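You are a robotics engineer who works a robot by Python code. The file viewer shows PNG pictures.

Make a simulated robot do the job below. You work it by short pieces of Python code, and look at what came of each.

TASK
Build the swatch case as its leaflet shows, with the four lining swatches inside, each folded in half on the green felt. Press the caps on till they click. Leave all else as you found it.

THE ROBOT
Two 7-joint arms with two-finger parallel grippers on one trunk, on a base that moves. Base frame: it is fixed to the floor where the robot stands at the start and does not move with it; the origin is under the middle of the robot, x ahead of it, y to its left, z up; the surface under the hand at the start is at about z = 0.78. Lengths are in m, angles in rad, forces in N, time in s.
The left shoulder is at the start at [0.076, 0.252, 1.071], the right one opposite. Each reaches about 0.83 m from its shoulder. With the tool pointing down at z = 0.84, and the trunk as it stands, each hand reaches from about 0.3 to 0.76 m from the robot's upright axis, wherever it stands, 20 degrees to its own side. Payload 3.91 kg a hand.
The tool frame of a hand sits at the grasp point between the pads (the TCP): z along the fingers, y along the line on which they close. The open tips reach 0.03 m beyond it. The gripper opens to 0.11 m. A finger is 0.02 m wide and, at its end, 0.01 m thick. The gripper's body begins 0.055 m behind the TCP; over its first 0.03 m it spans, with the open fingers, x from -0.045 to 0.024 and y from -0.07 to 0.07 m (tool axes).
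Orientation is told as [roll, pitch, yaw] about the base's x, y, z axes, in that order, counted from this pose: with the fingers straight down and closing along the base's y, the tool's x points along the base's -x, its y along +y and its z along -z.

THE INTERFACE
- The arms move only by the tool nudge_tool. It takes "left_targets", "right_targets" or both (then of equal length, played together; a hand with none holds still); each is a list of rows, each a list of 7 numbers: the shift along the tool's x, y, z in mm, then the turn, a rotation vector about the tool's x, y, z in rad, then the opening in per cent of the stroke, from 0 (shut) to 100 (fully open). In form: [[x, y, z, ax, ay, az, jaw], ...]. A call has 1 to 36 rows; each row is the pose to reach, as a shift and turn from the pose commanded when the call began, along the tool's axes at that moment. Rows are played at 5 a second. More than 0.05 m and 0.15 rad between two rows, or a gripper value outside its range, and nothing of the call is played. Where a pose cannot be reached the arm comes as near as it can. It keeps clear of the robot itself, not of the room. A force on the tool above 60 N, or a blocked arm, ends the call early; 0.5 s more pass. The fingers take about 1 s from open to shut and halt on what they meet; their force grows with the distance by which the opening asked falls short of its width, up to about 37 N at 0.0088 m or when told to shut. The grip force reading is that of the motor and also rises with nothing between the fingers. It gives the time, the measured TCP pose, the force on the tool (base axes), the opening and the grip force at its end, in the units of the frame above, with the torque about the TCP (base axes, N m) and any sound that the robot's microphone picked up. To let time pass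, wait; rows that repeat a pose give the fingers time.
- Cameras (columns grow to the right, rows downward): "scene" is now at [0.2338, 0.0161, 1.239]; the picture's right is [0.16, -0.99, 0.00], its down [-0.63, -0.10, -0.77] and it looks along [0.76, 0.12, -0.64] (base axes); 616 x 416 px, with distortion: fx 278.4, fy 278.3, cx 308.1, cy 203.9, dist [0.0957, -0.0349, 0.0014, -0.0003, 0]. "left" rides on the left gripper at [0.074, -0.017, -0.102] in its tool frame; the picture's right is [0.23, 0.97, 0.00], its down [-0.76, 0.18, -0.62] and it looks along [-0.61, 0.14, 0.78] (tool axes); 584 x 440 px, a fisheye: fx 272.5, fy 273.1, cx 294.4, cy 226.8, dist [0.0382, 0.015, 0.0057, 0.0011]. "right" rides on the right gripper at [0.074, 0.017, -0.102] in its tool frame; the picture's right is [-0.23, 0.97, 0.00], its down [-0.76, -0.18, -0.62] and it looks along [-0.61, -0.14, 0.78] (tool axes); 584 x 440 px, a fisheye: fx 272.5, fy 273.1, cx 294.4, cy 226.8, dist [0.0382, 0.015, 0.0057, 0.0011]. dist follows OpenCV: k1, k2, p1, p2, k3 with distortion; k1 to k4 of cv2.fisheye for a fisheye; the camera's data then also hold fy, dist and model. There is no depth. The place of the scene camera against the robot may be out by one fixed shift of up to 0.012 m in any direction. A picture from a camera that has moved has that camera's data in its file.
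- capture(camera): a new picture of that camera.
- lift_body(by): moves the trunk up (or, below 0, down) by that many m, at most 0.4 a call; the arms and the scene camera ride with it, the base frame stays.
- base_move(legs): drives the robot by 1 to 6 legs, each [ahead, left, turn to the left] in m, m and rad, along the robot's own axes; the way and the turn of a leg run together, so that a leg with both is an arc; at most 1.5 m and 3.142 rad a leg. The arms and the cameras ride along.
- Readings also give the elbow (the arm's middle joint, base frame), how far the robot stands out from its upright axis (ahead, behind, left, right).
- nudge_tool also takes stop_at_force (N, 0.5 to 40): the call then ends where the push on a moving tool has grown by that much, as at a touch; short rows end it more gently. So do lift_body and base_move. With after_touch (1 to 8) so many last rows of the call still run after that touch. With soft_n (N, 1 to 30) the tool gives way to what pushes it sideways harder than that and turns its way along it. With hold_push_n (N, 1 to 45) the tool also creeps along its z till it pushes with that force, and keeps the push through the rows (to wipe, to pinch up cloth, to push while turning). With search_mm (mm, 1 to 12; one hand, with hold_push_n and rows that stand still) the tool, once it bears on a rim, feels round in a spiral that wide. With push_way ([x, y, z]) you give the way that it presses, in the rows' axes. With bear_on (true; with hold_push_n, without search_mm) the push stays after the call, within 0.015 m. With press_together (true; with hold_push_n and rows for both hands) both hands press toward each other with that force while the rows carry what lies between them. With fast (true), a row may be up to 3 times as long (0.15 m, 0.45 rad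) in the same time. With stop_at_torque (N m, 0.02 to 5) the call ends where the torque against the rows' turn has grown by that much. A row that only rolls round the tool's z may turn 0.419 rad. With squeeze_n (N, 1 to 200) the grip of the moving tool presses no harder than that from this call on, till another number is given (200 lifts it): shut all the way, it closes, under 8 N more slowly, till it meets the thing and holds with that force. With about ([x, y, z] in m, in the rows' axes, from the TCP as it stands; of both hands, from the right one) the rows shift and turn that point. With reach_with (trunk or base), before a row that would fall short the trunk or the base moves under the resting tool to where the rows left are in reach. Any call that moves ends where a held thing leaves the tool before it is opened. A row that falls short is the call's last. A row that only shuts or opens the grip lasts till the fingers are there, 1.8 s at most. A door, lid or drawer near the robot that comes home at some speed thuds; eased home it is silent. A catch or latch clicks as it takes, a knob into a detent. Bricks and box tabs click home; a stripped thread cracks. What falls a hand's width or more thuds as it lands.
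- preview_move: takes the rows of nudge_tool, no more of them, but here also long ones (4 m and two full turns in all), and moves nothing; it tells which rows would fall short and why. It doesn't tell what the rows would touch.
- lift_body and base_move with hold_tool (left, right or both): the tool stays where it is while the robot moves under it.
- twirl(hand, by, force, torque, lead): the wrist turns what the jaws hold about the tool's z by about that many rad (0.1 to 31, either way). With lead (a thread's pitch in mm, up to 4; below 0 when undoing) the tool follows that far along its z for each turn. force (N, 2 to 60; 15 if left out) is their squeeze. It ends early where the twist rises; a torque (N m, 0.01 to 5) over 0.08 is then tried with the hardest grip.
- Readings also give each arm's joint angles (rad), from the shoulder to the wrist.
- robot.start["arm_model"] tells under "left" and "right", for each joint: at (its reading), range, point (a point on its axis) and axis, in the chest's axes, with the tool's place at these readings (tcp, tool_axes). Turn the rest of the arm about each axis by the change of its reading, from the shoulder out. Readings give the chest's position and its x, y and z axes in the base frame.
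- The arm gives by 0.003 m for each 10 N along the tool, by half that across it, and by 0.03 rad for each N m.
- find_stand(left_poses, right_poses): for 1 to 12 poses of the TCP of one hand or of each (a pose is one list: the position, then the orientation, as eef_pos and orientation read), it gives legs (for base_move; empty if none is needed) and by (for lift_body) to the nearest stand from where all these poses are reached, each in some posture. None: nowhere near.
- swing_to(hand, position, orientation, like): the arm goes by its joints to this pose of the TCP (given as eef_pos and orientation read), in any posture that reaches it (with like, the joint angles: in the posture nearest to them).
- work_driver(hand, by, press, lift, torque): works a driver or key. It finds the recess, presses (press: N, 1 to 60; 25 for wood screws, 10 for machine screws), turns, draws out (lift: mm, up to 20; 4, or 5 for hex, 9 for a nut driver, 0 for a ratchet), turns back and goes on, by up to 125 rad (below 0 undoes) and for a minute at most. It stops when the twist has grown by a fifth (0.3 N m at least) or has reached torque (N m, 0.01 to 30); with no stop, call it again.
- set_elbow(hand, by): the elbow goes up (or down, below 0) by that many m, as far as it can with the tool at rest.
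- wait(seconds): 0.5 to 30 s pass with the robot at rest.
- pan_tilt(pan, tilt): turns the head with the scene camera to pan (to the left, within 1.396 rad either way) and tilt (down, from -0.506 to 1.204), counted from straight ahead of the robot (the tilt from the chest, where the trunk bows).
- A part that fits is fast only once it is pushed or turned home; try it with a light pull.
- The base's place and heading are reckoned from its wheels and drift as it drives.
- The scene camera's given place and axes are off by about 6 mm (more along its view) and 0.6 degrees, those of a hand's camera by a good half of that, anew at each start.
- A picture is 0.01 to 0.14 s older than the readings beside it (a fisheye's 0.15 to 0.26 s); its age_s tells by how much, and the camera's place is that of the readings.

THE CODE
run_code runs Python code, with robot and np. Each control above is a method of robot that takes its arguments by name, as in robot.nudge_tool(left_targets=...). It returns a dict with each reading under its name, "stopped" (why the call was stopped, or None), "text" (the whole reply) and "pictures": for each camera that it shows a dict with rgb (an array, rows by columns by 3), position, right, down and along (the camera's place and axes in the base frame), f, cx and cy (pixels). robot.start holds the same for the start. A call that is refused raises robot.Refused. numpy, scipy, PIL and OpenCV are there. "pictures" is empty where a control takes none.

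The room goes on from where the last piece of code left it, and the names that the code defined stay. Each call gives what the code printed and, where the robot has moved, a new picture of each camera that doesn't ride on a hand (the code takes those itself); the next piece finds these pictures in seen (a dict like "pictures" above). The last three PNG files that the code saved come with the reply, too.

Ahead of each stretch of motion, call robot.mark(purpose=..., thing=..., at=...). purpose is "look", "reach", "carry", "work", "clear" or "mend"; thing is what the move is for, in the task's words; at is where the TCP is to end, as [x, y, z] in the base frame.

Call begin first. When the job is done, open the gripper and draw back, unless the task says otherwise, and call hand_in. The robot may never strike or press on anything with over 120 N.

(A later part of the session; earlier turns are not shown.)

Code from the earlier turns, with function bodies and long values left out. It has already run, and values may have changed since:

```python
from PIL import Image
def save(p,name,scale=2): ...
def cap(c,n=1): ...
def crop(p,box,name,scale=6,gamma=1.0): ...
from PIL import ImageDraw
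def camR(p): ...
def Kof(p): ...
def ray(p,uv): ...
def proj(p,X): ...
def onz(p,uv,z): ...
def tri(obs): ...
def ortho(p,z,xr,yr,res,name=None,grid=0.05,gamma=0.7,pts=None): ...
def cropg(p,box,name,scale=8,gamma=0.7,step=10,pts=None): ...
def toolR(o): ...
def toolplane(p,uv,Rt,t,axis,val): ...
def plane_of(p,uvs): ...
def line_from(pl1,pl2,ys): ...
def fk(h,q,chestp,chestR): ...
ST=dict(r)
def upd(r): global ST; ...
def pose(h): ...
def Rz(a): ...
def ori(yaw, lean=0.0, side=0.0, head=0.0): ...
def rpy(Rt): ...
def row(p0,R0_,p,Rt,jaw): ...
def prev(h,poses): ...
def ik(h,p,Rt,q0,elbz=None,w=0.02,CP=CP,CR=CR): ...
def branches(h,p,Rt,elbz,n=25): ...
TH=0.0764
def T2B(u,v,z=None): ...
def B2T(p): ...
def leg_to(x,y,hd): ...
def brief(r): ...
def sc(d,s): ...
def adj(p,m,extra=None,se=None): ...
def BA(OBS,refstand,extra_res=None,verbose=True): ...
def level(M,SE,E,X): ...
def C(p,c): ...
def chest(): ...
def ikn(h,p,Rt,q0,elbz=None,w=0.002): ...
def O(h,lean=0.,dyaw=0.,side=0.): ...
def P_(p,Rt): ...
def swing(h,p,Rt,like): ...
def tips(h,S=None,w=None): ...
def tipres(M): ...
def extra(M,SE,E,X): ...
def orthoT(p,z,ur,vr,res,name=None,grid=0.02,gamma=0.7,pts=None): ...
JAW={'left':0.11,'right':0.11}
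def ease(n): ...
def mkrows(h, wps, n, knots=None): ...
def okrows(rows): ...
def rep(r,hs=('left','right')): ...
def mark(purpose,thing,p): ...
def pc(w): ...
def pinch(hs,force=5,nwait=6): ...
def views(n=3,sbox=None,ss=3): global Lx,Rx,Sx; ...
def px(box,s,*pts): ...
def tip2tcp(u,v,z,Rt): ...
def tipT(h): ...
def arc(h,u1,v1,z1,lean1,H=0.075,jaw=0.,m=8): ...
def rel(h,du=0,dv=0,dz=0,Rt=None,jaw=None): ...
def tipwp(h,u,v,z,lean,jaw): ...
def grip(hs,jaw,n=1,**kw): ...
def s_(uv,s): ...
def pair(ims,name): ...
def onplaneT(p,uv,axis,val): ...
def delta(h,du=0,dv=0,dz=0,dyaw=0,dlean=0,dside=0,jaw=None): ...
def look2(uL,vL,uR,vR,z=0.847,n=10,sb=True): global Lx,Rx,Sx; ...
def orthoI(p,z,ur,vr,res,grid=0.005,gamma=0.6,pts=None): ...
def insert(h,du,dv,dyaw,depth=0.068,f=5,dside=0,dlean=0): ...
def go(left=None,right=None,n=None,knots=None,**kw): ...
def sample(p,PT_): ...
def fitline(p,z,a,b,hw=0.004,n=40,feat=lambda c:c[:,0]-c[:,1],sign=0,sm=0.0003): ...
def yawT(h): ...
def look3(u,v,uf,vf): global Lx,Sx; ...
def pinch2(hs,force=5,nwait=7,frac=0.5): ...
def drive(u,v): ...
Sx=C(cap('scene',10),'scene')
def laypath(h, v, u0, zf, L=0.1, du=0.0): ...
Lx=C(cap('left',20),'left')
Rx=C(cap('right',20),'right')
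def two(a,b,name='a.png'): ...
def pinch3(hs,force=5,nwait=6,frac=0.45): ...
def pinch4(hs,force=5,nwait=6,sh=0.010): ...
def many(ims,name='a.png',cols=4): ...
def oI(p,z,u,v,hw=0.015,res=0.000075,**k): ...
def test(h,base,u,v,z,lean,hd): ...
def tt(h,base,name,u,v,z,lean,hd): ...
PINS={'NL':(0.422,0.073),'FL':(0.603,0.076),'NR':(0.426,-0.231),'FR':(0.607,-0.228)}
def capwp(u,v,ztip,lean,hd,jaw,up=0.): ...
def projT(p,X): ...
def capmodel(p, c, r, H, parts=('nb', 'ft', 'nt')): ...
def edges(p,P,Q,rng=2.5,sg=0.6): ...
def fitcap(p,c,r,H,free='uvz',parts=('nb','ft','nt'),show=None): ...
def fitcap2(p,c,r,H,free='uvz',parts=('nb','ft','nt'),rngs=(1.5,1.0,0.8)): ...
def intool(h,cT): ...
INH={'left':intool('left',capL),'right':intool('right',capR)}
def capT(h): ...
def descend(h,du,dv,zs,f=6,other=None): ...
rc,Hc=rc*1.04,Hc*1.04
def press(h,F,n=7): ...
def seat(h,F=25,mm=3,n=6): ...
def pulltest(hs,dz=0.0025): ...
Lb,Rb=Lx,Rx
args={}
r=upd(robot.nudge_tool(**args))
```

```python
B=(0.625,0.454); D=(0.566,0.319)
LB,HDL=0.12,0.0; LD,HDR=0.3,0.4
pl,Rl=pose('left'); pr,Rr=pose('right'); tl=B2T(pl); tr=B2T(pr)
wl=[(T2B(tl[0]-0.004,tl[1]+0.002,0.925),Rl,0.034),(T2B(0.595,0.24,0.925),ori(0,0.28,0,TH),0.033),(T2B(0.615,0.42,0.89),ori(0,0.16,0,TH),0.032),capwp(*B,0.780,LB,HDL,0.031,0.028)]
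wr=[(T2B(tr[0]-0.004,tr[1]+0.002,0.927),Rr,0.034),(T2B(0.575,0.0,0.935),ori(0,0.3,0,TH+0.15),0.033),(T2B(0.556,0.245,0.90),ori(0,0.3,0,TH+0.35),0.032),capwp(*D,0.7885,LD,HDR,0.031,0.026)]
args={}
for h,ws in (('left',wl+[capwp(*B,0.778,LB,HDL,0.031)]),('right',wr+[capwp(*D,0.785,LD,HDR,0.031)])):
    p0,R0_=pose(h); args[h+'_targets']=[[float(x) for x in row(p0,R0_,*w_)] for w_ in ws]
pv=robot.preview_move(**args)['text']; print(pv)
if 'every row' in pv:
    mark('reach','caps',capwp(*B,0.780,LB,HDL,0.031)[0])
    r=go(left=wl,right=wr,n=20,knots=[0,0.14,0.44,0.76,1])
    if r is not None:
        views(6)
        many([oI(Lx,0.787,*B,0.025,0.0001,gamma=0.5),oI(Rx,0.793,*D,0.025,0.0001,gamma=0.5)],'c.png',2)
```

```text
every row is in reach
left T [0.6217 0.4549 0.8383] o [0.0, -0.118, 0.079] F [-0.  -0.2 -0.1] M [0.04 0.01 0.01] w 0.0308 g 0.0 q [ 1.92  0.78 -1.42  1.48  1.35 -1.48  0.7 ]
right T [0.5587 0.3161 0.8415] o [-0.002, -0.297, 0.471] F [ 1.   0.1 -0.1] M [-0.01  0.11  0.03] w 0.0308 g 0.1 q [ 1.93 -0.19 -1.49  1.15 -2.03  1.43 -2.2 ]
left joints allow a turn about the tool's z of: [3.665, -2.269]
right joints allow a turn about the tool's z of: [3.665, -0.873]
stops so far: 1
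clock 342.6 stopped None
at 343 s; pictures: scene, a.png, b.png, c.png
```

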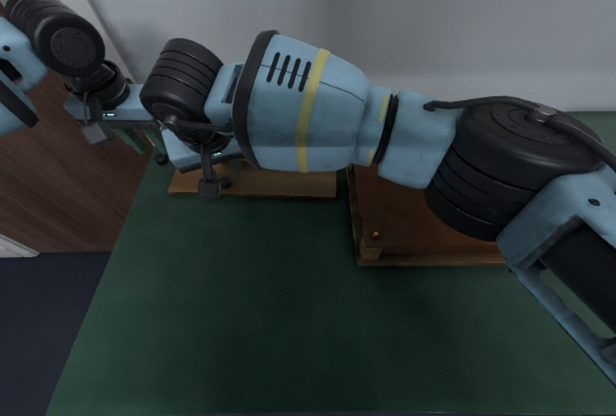

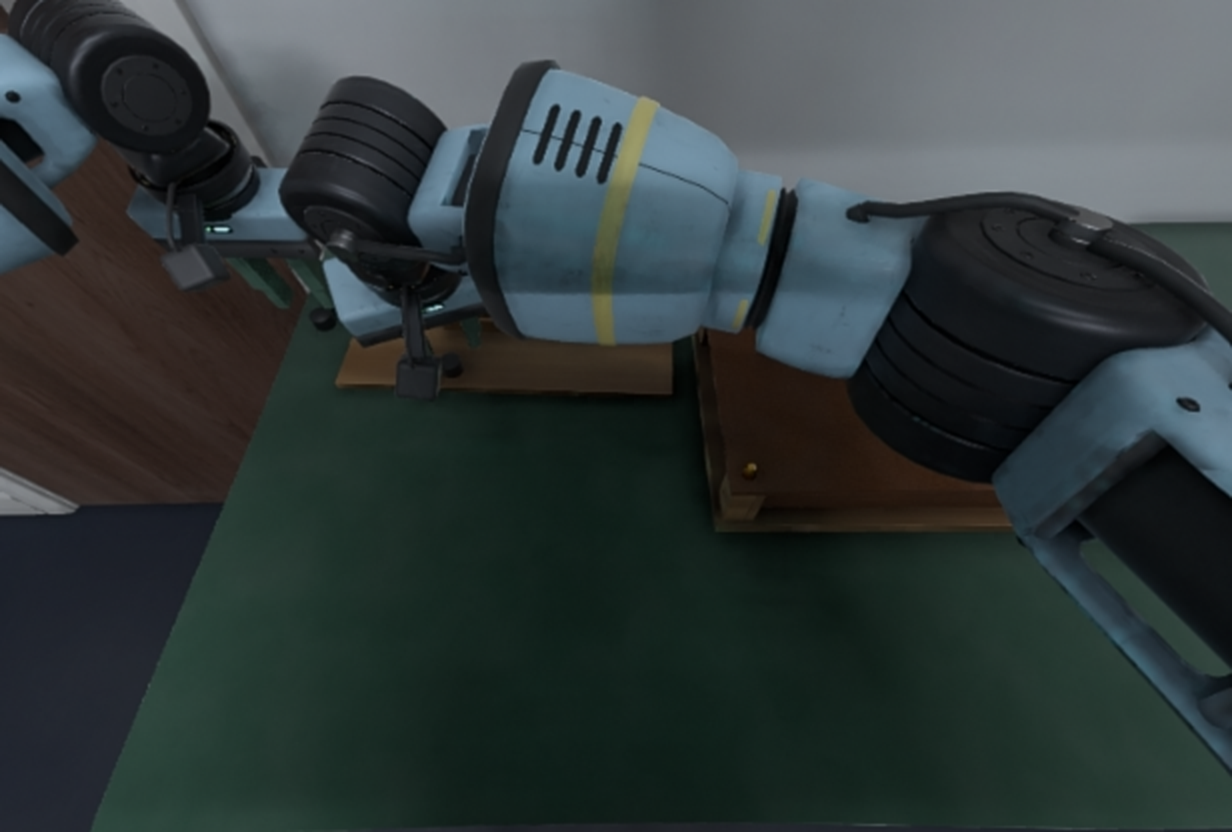

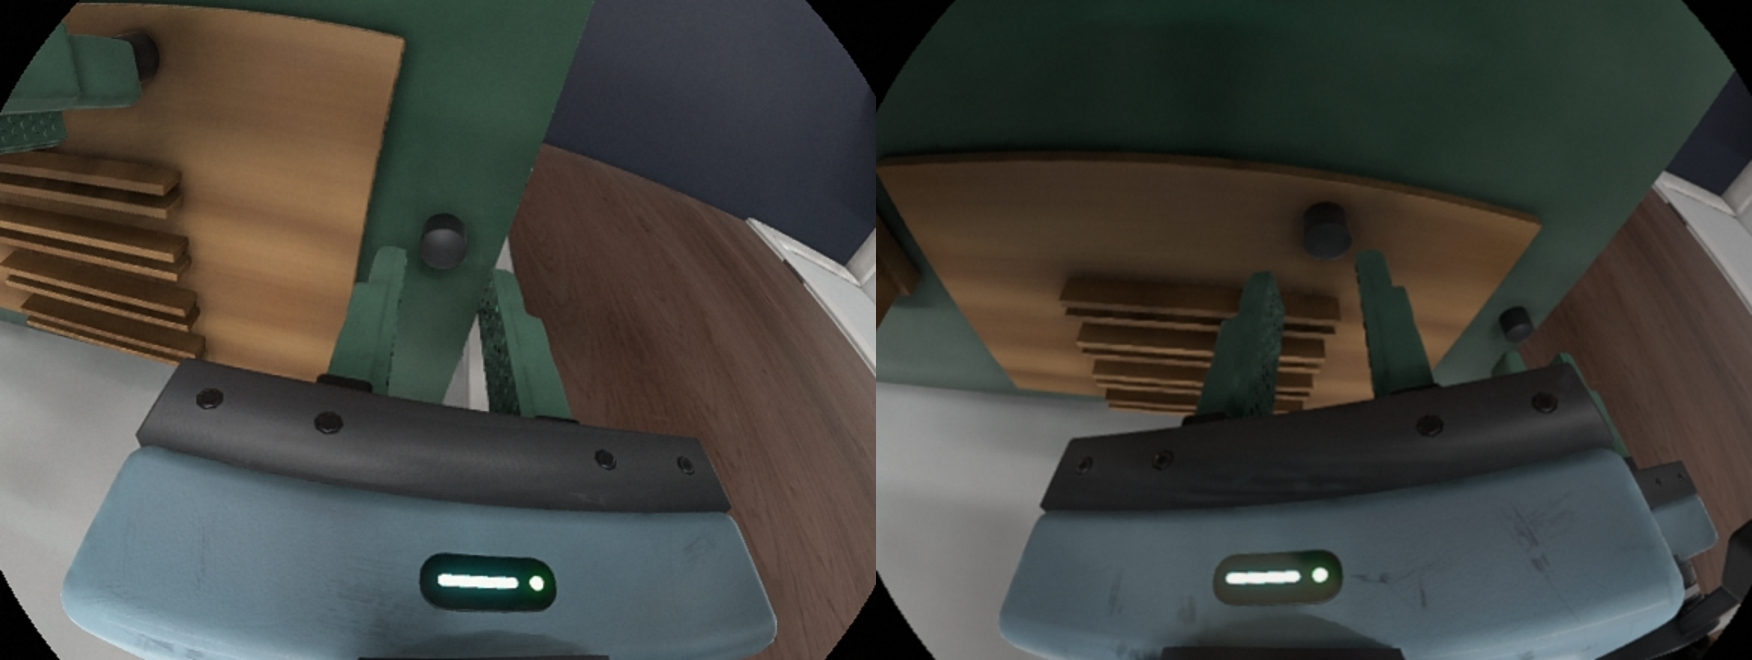

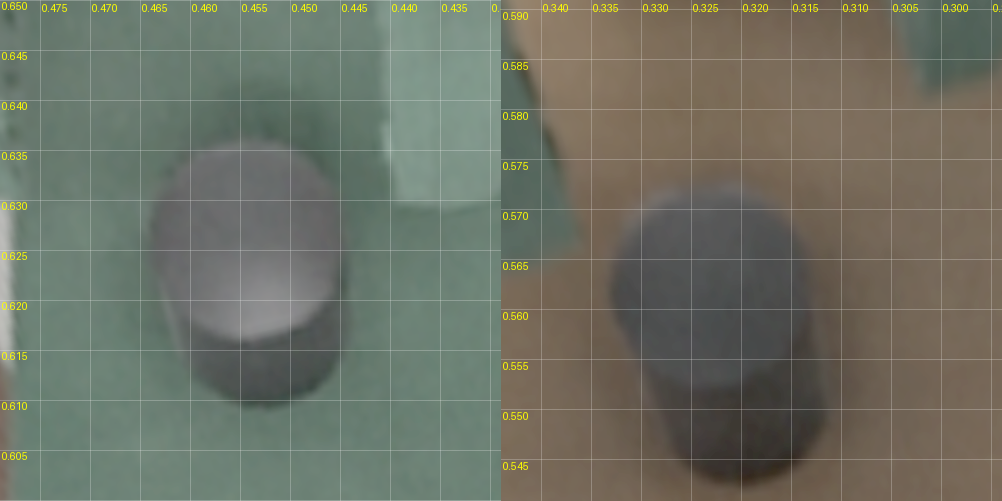

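```python
xb_,_=fitcap(Lx,np.array([0.626,0.4542,0.7724]),rc,Hc,'uv',('nb','nt','ft'))
xb_,pb=fitcap2(Lx,np.array([xb_['u'],xb_['v'],xb_['z']]),rc,Hc,'uvz',('nb','nt','ft','s1','s2'))
xd_,_=fitcap(Rx,np.array([0.5625,0.323,0.7784]),rc,Hc,'uv',('nb','nt','ft'))
xd_,pd=fitcap2(Rx,np.array([xd_['u'],xd_['v'],xd_['z']]),rc,Hc,'uvz',('nb','nt','ft','s1','s2'))
many([cropg(Lx,(270,130,325,190),None,9,gamma=0.5,step=0,pts=pb),cropg(Rx,(272,125,327,185),None,9,gamma=0.5,step=0,pts=pd)],'a.png',2)
print(tipT('left'),tipT('right'))
```

```text
{'u': np.float64(0.62631), 'v': np.float64(0.4544), 'z': np.float64(0.7724), 'r': np.float64(0.00998), 'H': np.float64(0.01458)} rms 0.34 {np.str_('nt'): np.float64(-0.07), np.str_('nb'): np.float64(0.49), np.str_('ft'): np.float64(0.23)}
{'u': 0.62777, 'v': 0.45472, 'z': 0.76991, 'r': 0.00998, 'H': 0.01458} rms 0.30 {'s1': -0.06, 'nt': -0.18, 's2': 0.09, 'ft': -0.06, 'nb': 0.22}
{'u': np.float64(0.5624), 'v': np.float64(0.32317), 'z': np.float64(0.7784), 'r': np.float64(0.00998), 'H': np.float64(0.01458)} rms 0.41 {np.str_('nt'): np.float64(-0.02), np.str_('nb'): np.float64(0.28), np.str_('ft'): np.float64(0.69)}
{'u': 0.56609, 'v': 0.32416, 'z': 0.7736, 'r': 0.00998, 'H': 0.01458} rms 0.36 {'s1': 0.42, 'nt': 0.07, 's2': -0.56, 'ft': -0.1, 'nb': -0.13}
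[0.6253 0.4549 0.8085] [0.5668 0.3194 0.8128]
at 343 s; pictures: a.png
```

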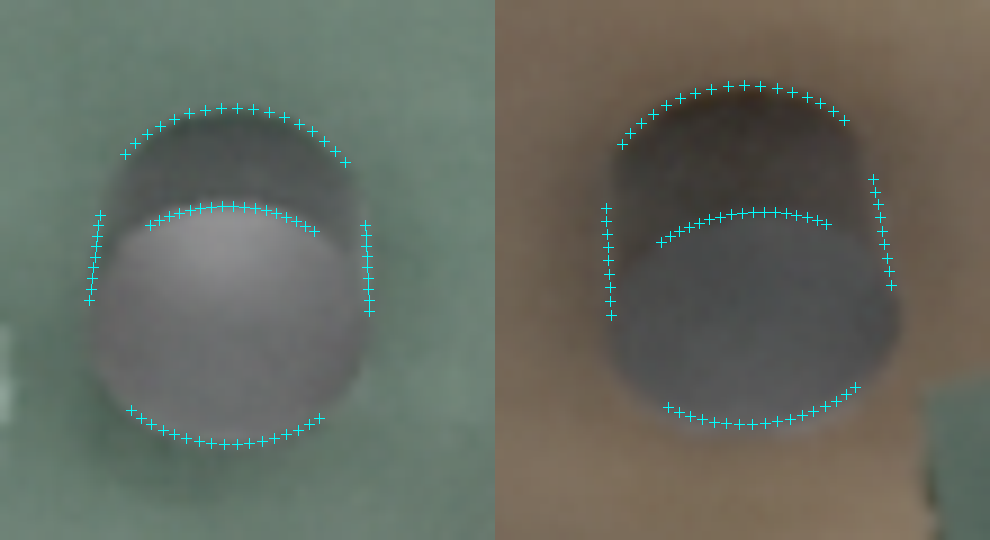

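```python
B=(0.6265,0.4545); D=(0.5635,0.3238)
zr=(0.807,0.801,0.796,0.792,0.790,0.7885,0.787,0.7855,0.784,0.7825,0.781,0.7795,0.782)
zl=(0.8035,0.7985,0.7935,0.7885,0.7845,0.7815,0.7795)+(0.7795,)*6
args={}
p0,R0_=pose('right'); args['right_targets']=[[float(x) for x in row(p0,R0_,*capwp(*D,z,LD,HDR,0.031))] for z in zr]
p0,R0_=pose('left'); args['left_targets']=[[float(x) for x in row(p0,R0_,*capwp(*B,z,LB,HDL,0.031))] for z in zl]
r=upd(robot.nudge_tool(**args,stop_at_force=2,after_touch=1)); JAW['left']=JAW['right']=0.031; rep(r); print(tipT('left'),tipT('right'))
views(6); LB0,RD0=Lx,Rx
many([oI(Lx,0.787,*B,0.025,0.0001,gamma=0.5),oI(Rx,0.792,*D,0.025,0.0001,gamma=0.5)],'c.png',2)
```

```text
left T [0.6229 0.4534 0.812 ] o [0.0, -0.12, 0.078] F [-0.  -0.1 -0.2] M [ 0.03 -0.    0.  ] w 0.0308 g 0.1 q [ 1.87  0.77 -1.42  1.46  1.32 -1.44  0.7 ]
right T [0.5561 0.3209 0.8202] o [-0.006, -0.303, 0.481] F [ 1.1  0.1 -0.2] M [-0.    0.12  0.03] w 0.0308 g 0.1 q [ 1.9  -0.21 -1.52  1.13 -2.05  1.39 -2.19]
left joints allow a turn about the tool's z of: [3.665, -2.269]
right joints allow a turn about the tool's z of: [3.665, -0.873]
a touch in row 7; it went on from row 13
stops so far: 1
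clock 345.3 stopped None
[0.6265 0.4534 0.7822] [0.5644 0.3242 0.7916]
at 345 s; pictures: scene, a.png, b.png, c.png
```

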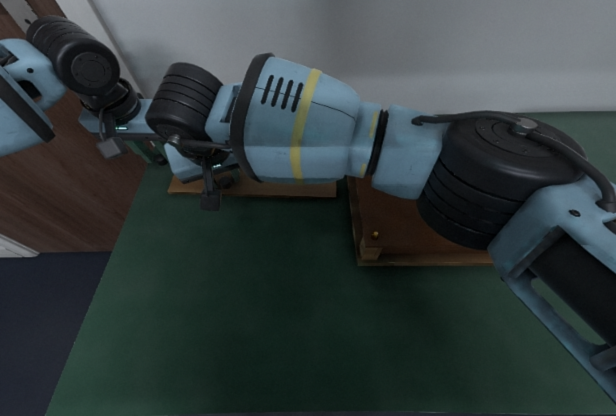

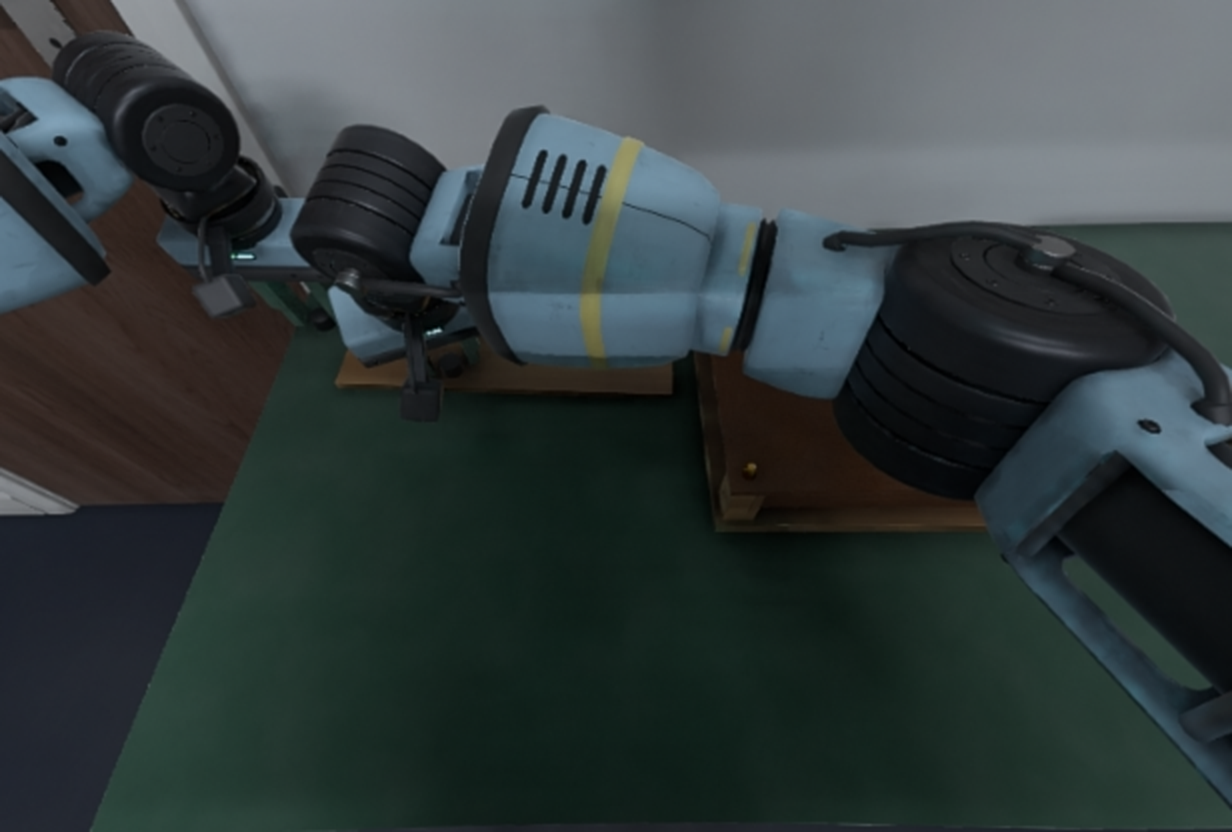

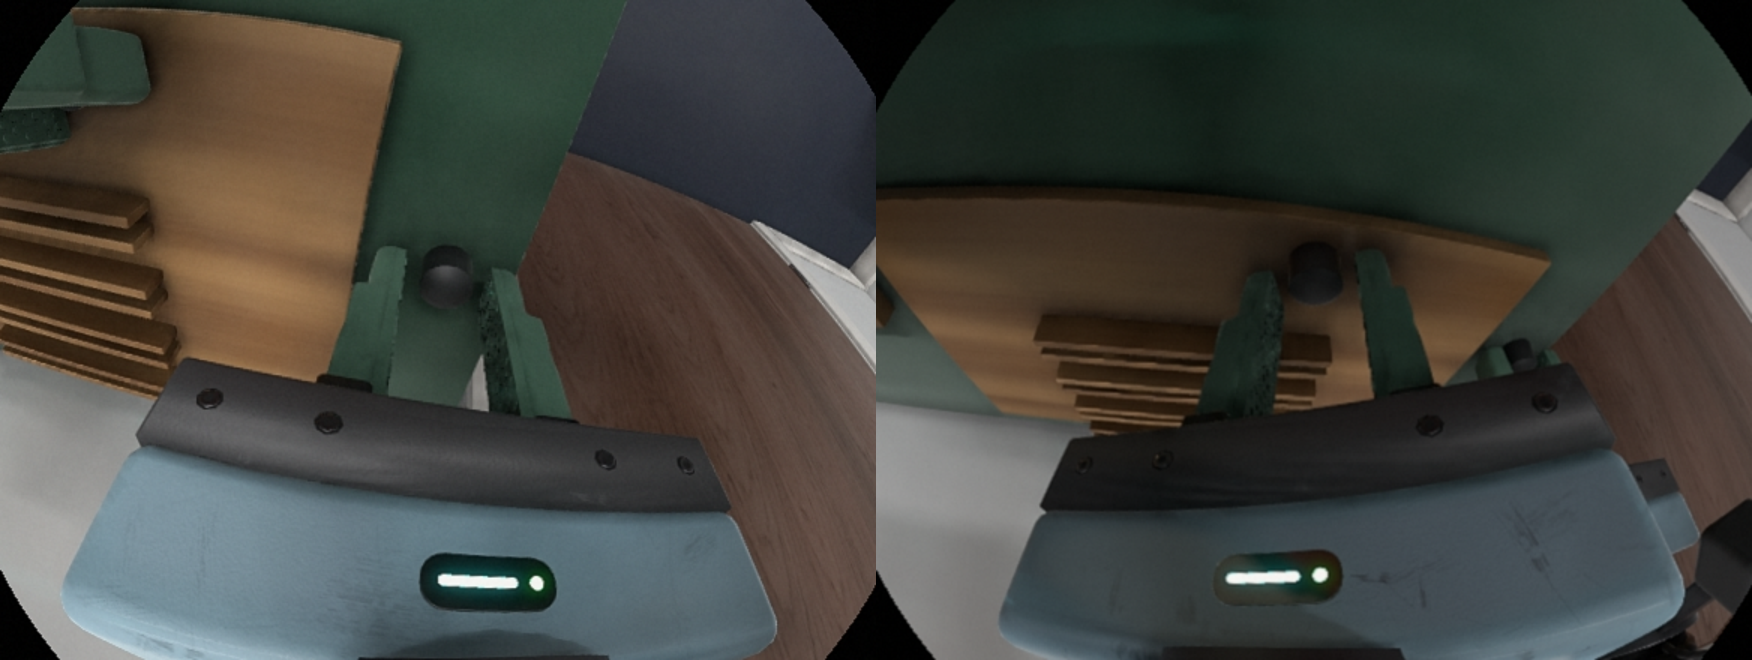

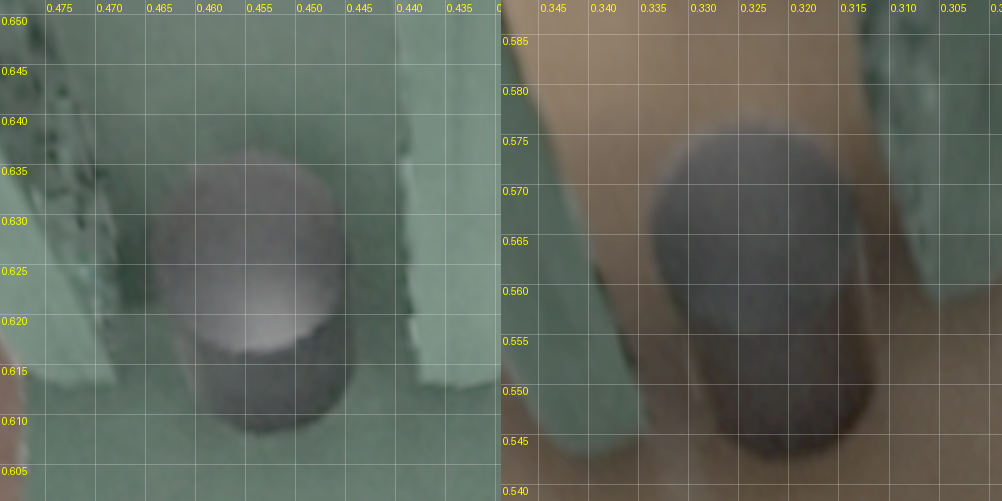

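```python
p0,R0_=pose('left')
rl=[[float(x) for x in row(p0,R0_,*capwp(*B,0.7795,LB,HDL,j))] for j in (0.031,0.,0.)]
rr=[[0,0,0,0,0,0,pc(j)] for j in (0.031,0.,0.)]
r=upd(robot.nudge_tool(left_targets=rl,right_targets=rr)); JAW['left']=JAW['right']=0.; rep(r)
views(5); LB1,RD1=Lx,Rx; print(tipT('left'),tipT('right'))
```

```text
left T [0.6238 0.4543 0.8097] o [0.0, -0.121, 0.07] F [ 0.   0.  -0.1] M [ 0.03 -0.    0.01] w 0.0185 g 37.3 q [ 1.87  0.77 -1.42  1.46  1.32 -1.43  0.68]
right T [0.5562 0.3208 0.8202] o [-0.006, -0.303, 0.481] F [ 1.1  0.1 -0.2] M [-0.01  0.14  0.03] w 0.0187 g 37.0 q [ 1.9  -0.21 -1.52  1.13 -2.05  1.39 -2.19]
left_mean force: [0.06, 0.06, 0.01]
right_mean force: [1.05, 0.2, -0.17]
left joints allow a turn about the tool's z of: [3.665, -2.269]
right joints allow a turn about the tool's z of: [3.665, -0.873]
stops so far: 1
clock 346.2 stopped None
[0.6274 0.4543 0.7799] [0.5645 0.3241 0.7916]
at 346 s; pictures: scene, a.png, b.png
```

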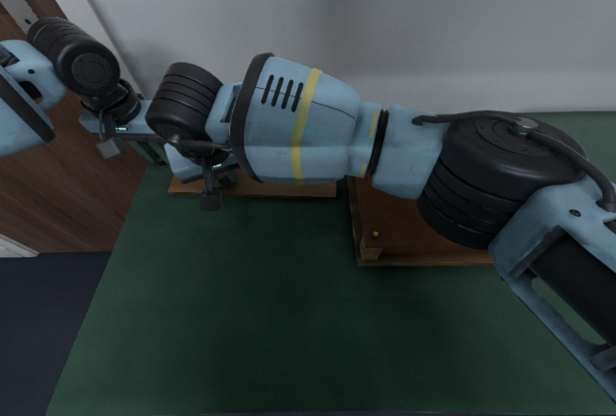

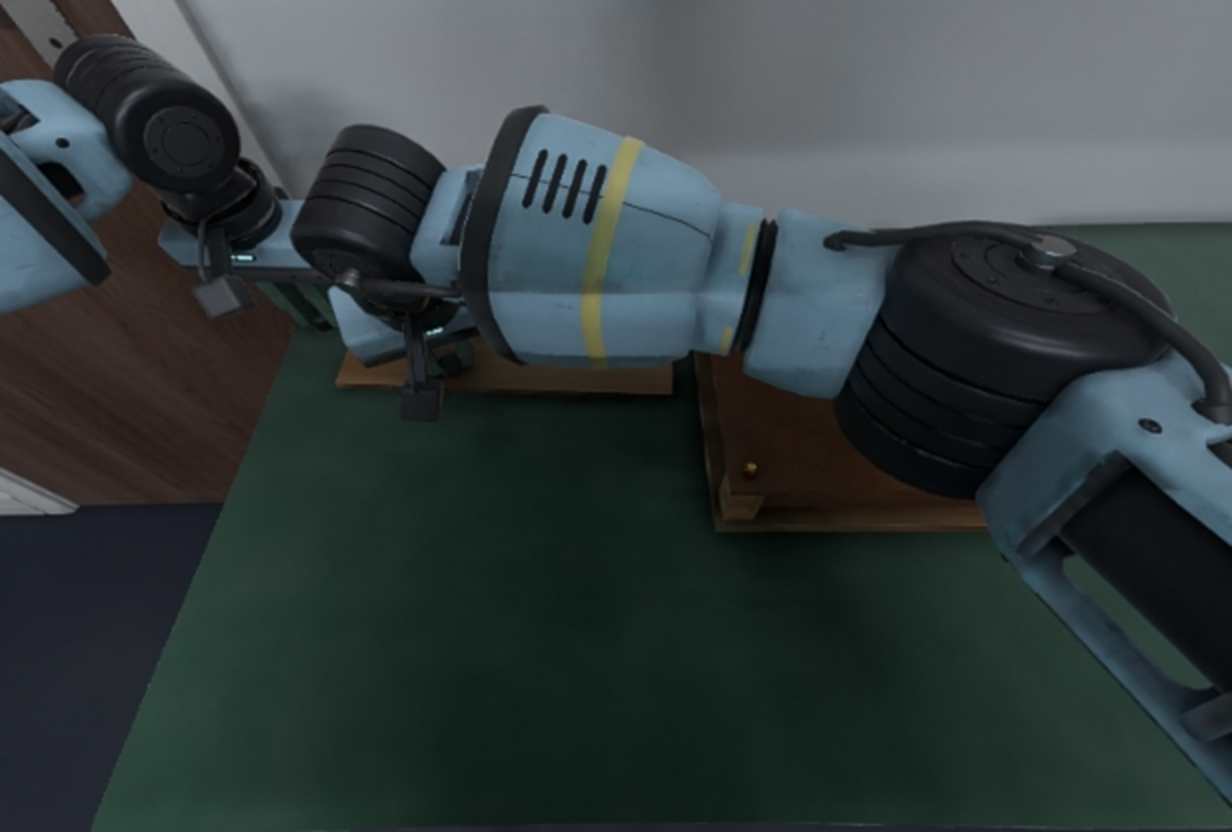

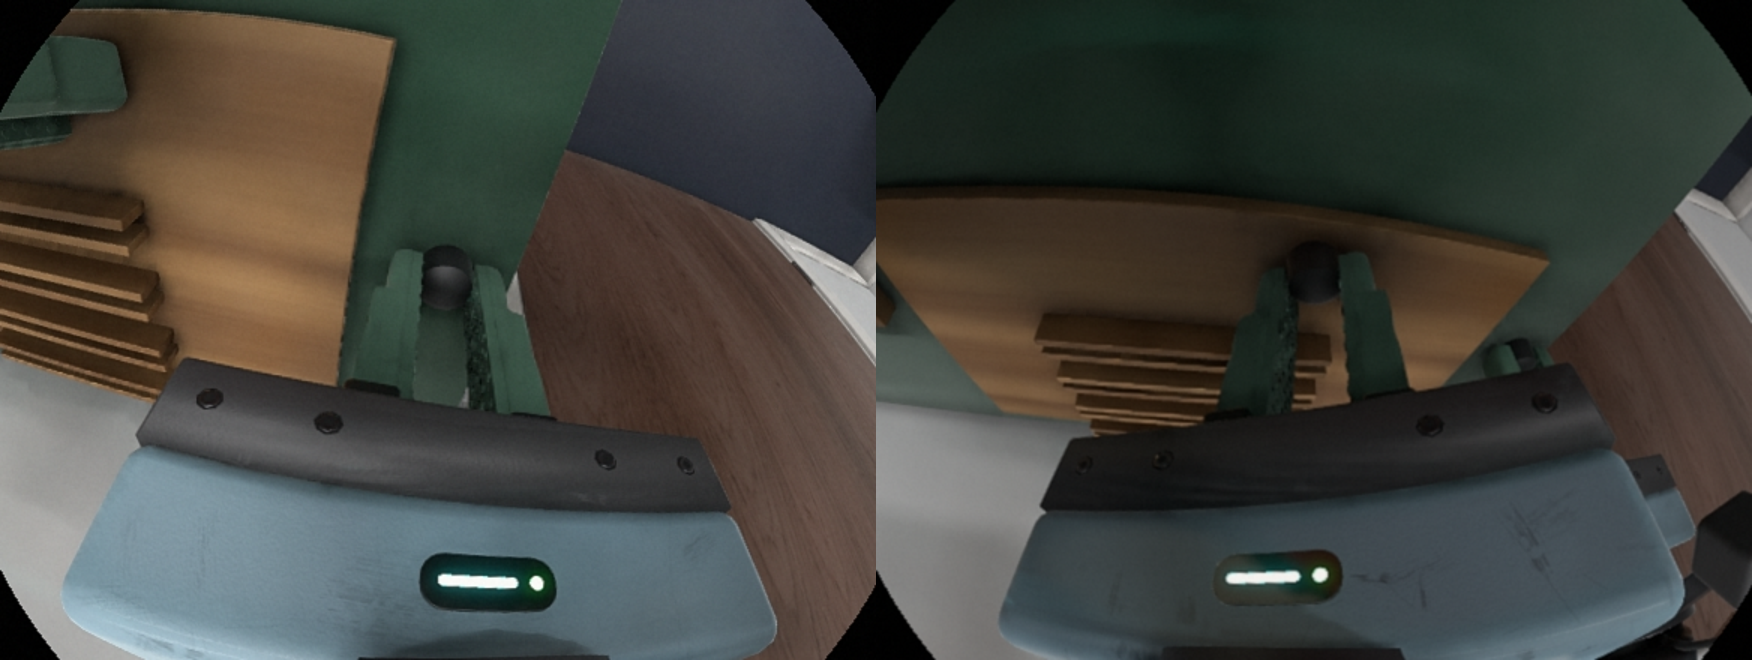

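```python
print(PINS, INH, JAW)
for h in ('left','right'): print(h, tipT(h), pose(h))
```

```text
{'NL': (0.422, 0.073), 'FL': (0.603, 0.076), 'NR': (0.426, -0.231), 'FR': (0.607, -0.228)} {'left': array([0.0025, 0.001 , 0.0402]), 'right': array([ 0.0031, -0.0012,  0.0399])} {'left': 0.0, 'right': 0.0}
left [0.6274 0.4543 0.7799] (array([0.5873, 0.5006, 0.8097]), array([[-0.9903, -0.0699,  0.1204],
       [-0.0694,  0.9976,  0.0084],
       [-0.1207,  0.    , -0.9927]]))
right [0.5645 0.3241 0.7916] (array([0.5301, 0.3623, 0.8202]), array([[-0.8461, -0.4611,  0.2673],
       [-0.4416,  0.8873,  0.1327],
       [-0.2984, -0.0057, -0.9544]]))
at 346 s; pictures: none, as the robot has not moved
```

```python
views(2)
print({k:ST[k] for k in ST if 'joint' in k or 'elbow' in k})
```

```text
{'left_joint angles': [1.869, 0.77, -1.424, 1.456, 1.321, -1.431, 0.681], 'left_elbow': [0.2951, 0.6492, 1.0179], 'right_joint angles': [1.901, -0.208, -1.52, 1.129, -2.053, 1.389, -2.194], 'right_elbow': [0.4, 0.0391, 1.0101], "left joints allow a turn about the tool's z of": [3.665, -2.269], "right joints allow a turn about the tool's z of": [3.665, -0.873]}
at 346 s; pictures: a.png, b.png
```

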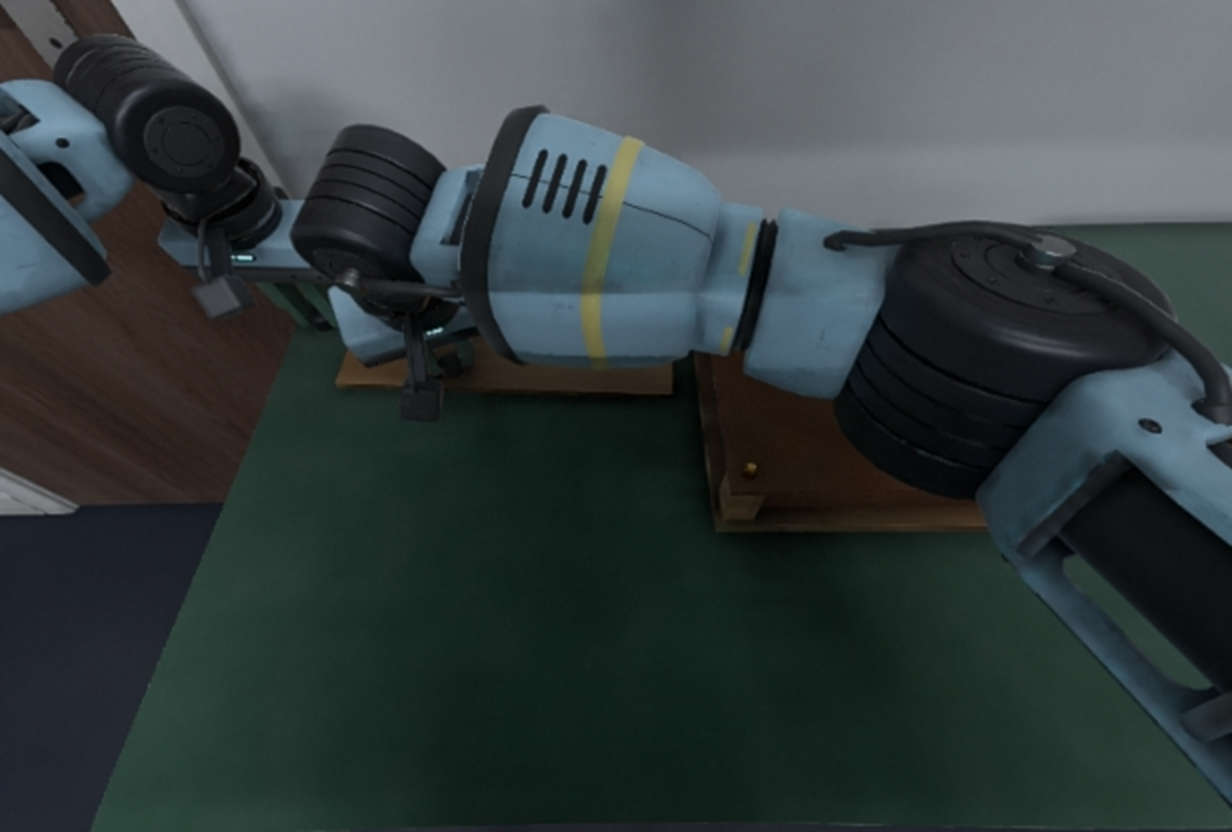

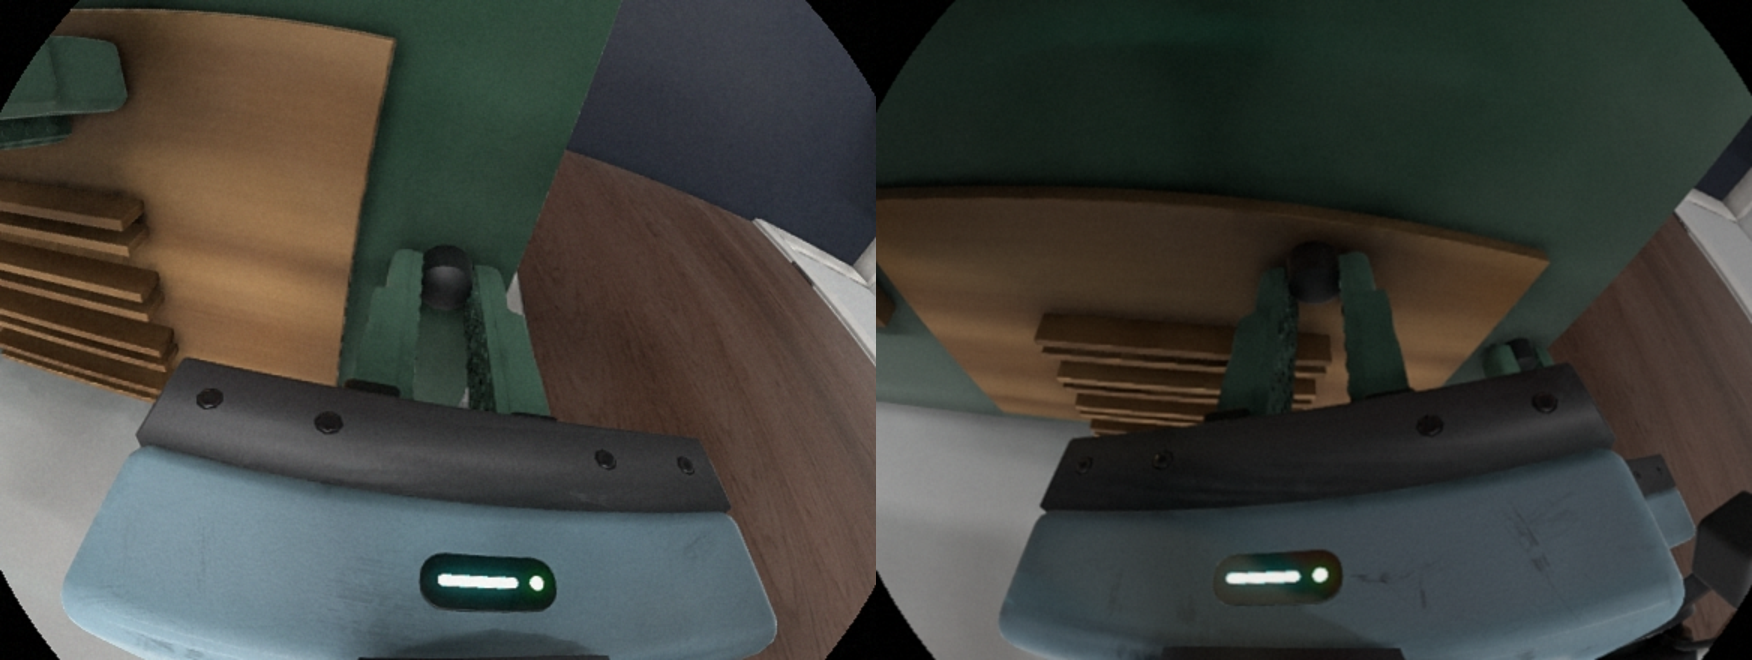

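```python
pL,RL=pose('left'); pR,RR=pose('right')
tl=tipT('left'); tr=tipT('right')
def tp(Rt,u,v,z,j=0.): return (T2B(u,v,z)-Rt[:,2]*0.03,Rt,j)
RRf=Rz(-0.4)@RR
Lw=[tp(RL,tl[0],tl[1],tl[2]+0.03),tp(RL,0.585,0.44,0.86),tp(RL,0.48,0.29,0.902),tp(RL,0.432,0.13,0.902),tp(RL,0.4235,0.074,0.892)]
Rw=[tp(RR,tr[0]-0.003,tr[1]-0.002,tr[2]+0.03),tp(Rz(-0.08)@RR,0.52,0.25,0.88),tp(Rz(-0.25)@RR,0.45,0.04,0.908),tp(Rz(-0.38)@RR,0.431,-0.16,0.905),tp(RRf,0.429,-0.230,0.893)]
kn=np.array([0,0.1,0.32,0.6,0.85,1.0])
robot.mark(purpose='carry',thing='black caps',at=[round(float(x),4) for x in Rw[-1][0]])
r=go(left=Lw,right=Rw,n=22,knots=kn)
views(3)
```

```text
left T [0.4204 0.0736 0.9214] o [0.0, -0.122, 0.07] F [ 0.   0.  -0.3] M [ 0.03  0.01 -0.01] w 0.0184 g 37.3 q [ 2.11 -0.01 -1.48  1.74  1.46 -1.69  1.73]
right T [ 0.4222 -0.2306  0.92  ] o [-0.002, -0.303, 0.082] F [0.7 0.3 0.3] M [-0.03  0.1   0.  ] w 0.0187 g 36.6 q [ 1.83  1.55 -1.2   2.32 -1.73  1.41 -2.37]
left joints allow a turn about the tool's z of: [4.712, -1.222]
right joints allow a turn about the tool's z of: [5.236, -0.524]
stops so far: 1
clock 352.1 stopped None
at 352 s; pictures: scene, a.png, b.png
```

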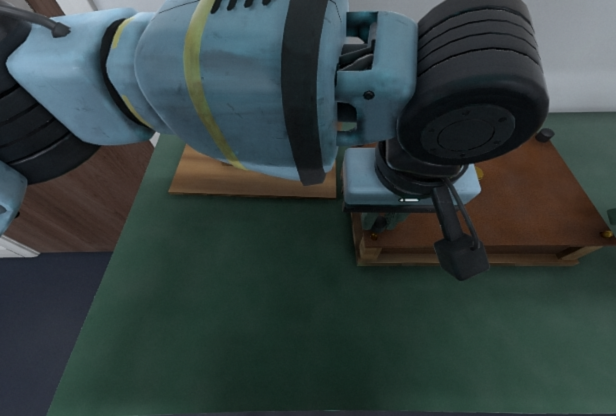

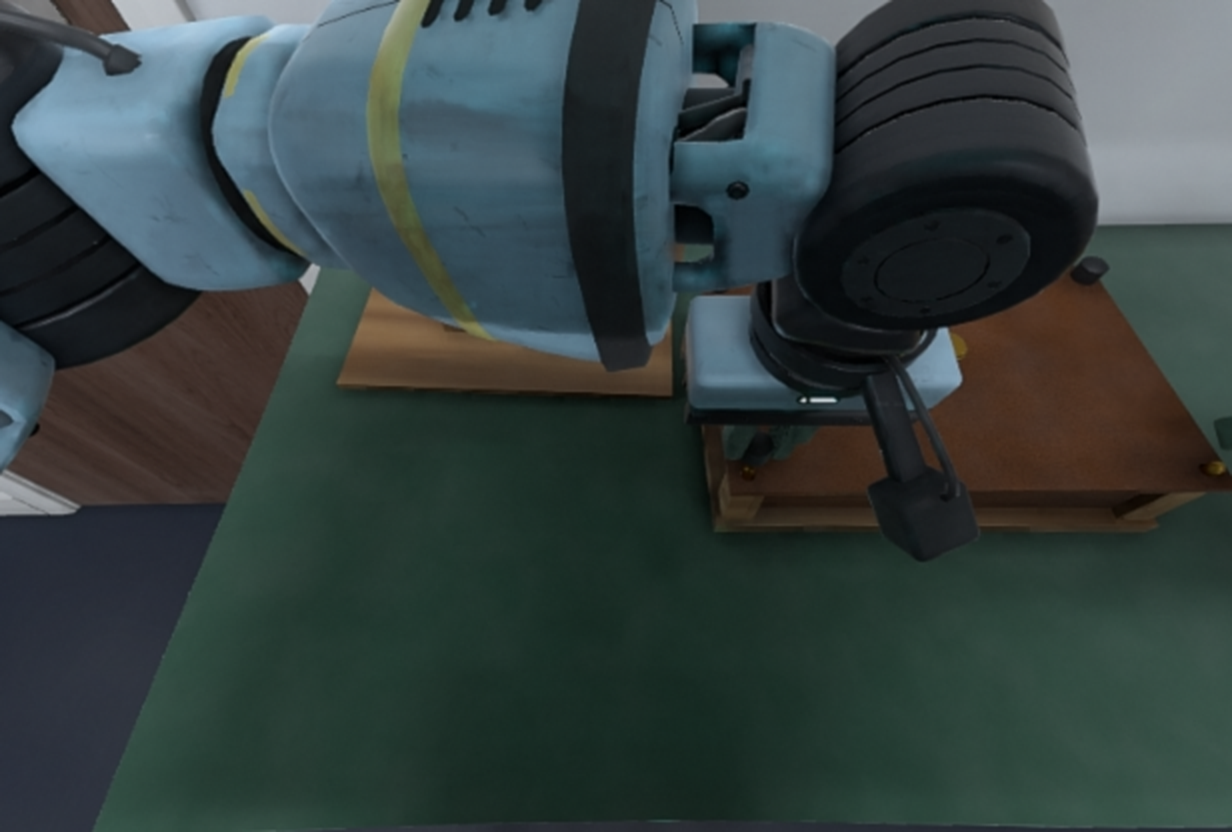

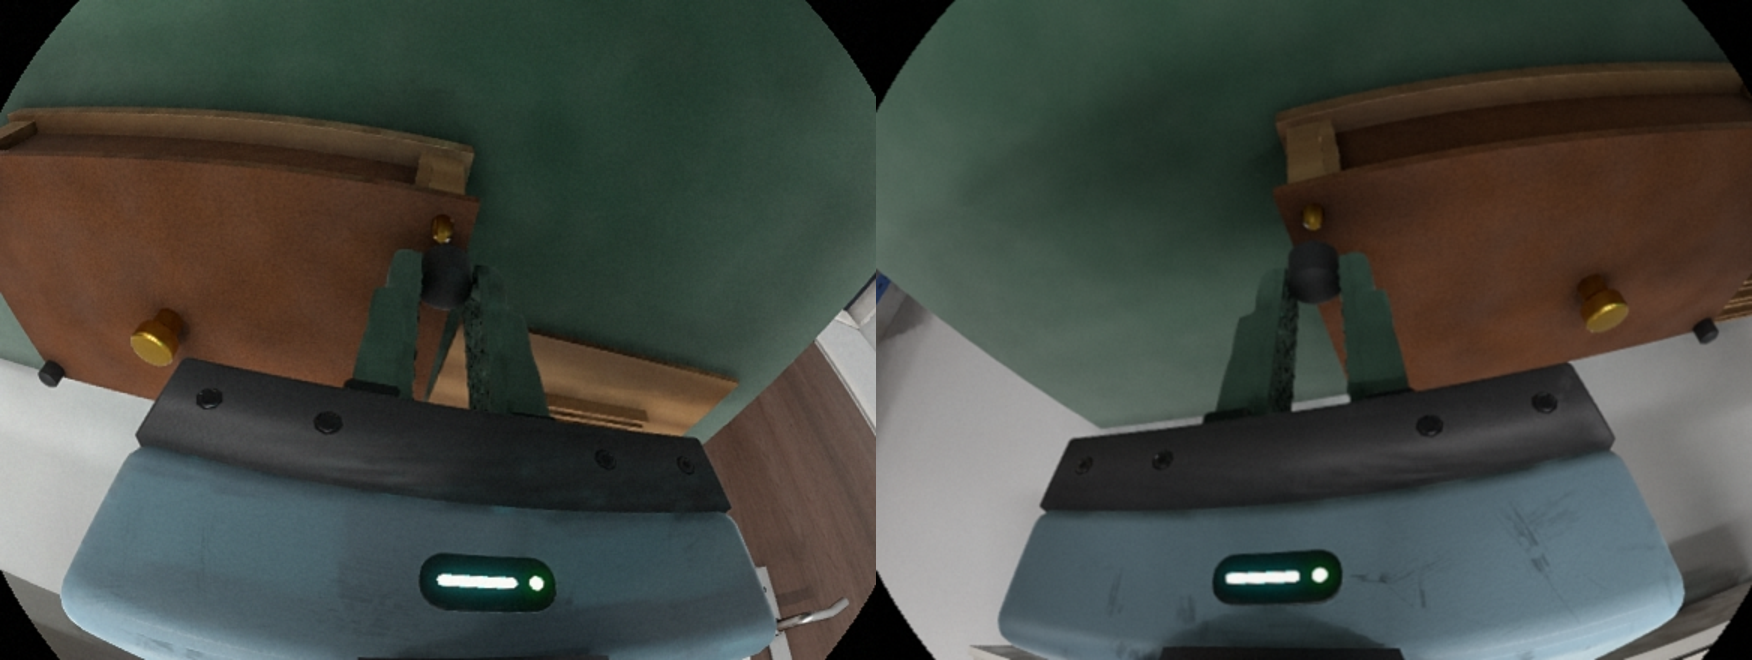

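```python
LH1=C(cap('left',8),'left'); RH1=C(cap('right',8),'right')
out={}
ims=[]
for h,p,dz in (('left',LH1,0.0085),('right',RH1,0.010)):
    t=tipT(h); c=np.array([t[0]-0.001,t[1],t[2]-dz])
    print(h,'tip',t)
    x,pts=fitcap(p,c,rc,Hc,'uv',('nb','nt'))
    c1=np.array([x['u'],x['v'],x['z']])
    x2,pts2=fitcap2(p,c1,rc,Hc,'uvz')
    x3,pts3=fitcap2(p,c1,rc,Hc,'uv')
    out[h]=(x,x2,x3)
    cx_,cy_=pts3.mean(0); b=(int(cx_-45),int(cy_-60),int(cx_+45),int(cy_+35)); S=9
    g=(np.clip(p['rgb']/255.*1.0,0,1)**0.6*255).astype(np.uint8)
    im=Image.fromarray(g).crop(b).resize((90*S,95*S),Image.BICUBIC); d=ImageDraw.Draw(im)
    for q in pts3: X=(q[0]+0.5-b[0])*S; Y=(q[1]+0.5-b[1])*S; d.ellipse((X-1.5,Y-1.5,X+1.5,Y+1.5),fill=(255,0,0))
    ims.append(im)
many(ims,'a.png',2)
many([oI(LH1,0.863,0.423,0.074),oI(RH1,0.863,0.428,-0.230)],'b.png',2)
```

```text
left tip [0.4241 0.0736 0.8916]
{'u': np.float64(0.42384), 'v': np.float64(0.07438), 'z': np.float64(0.88312), 'r': np.float64(0.00998), 'H': np.float64(0.01458)} rms 0.76 {np.str_('nt'): np.float64(-0.01), np.str_('nb'): np.float64(-0.23)}
{'u': 0.42668, 'v': 0.07487, 'z': 0.87875, 'r': 0.00998, 'H': 0.01458} rms 0.54 {'nt': 0.22, 'nb': -0.23, 'ft': -0.1}
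{'u': 0.4239, 'v': 0.07443, 'z': 0.88312, 'r': 0.00998, 'H': 0.01458} rms 0.59 {'nt': -0.06, 'nb': -0.12, 'ft': 0.06}
right tip [ 0.4312 -0.2306  0.8914]
{'u': np.float64(0.42743), 'v': np.float64(-0.23156), 'z': np.float64(0.88137), 'r': np.float64(0.00998), 'H': np.float64(0.01458)} rms 0.34 {np.str_('nt'): np.float64(-0.17), np.str_('nb'): np.float64(0.15)}
{'u': 0.42933, 'v': -0.23197, 'z': 0.87935, 'r': 0.00998, 'H': 0.01458} rms 0.24 {'nt': -0.01, 'nb': -0.01, 'ft': -0.0}
{'u': 0.4273, 'v': -0.23159, 'z': 0.88137, 'r': 0.00998, 'H': 0.01458} rms 0.31 {'nt': -0.0, 'nb': 0.3, 'ft': 0.44}
at 352 s; pictures: a.png, b.png
```

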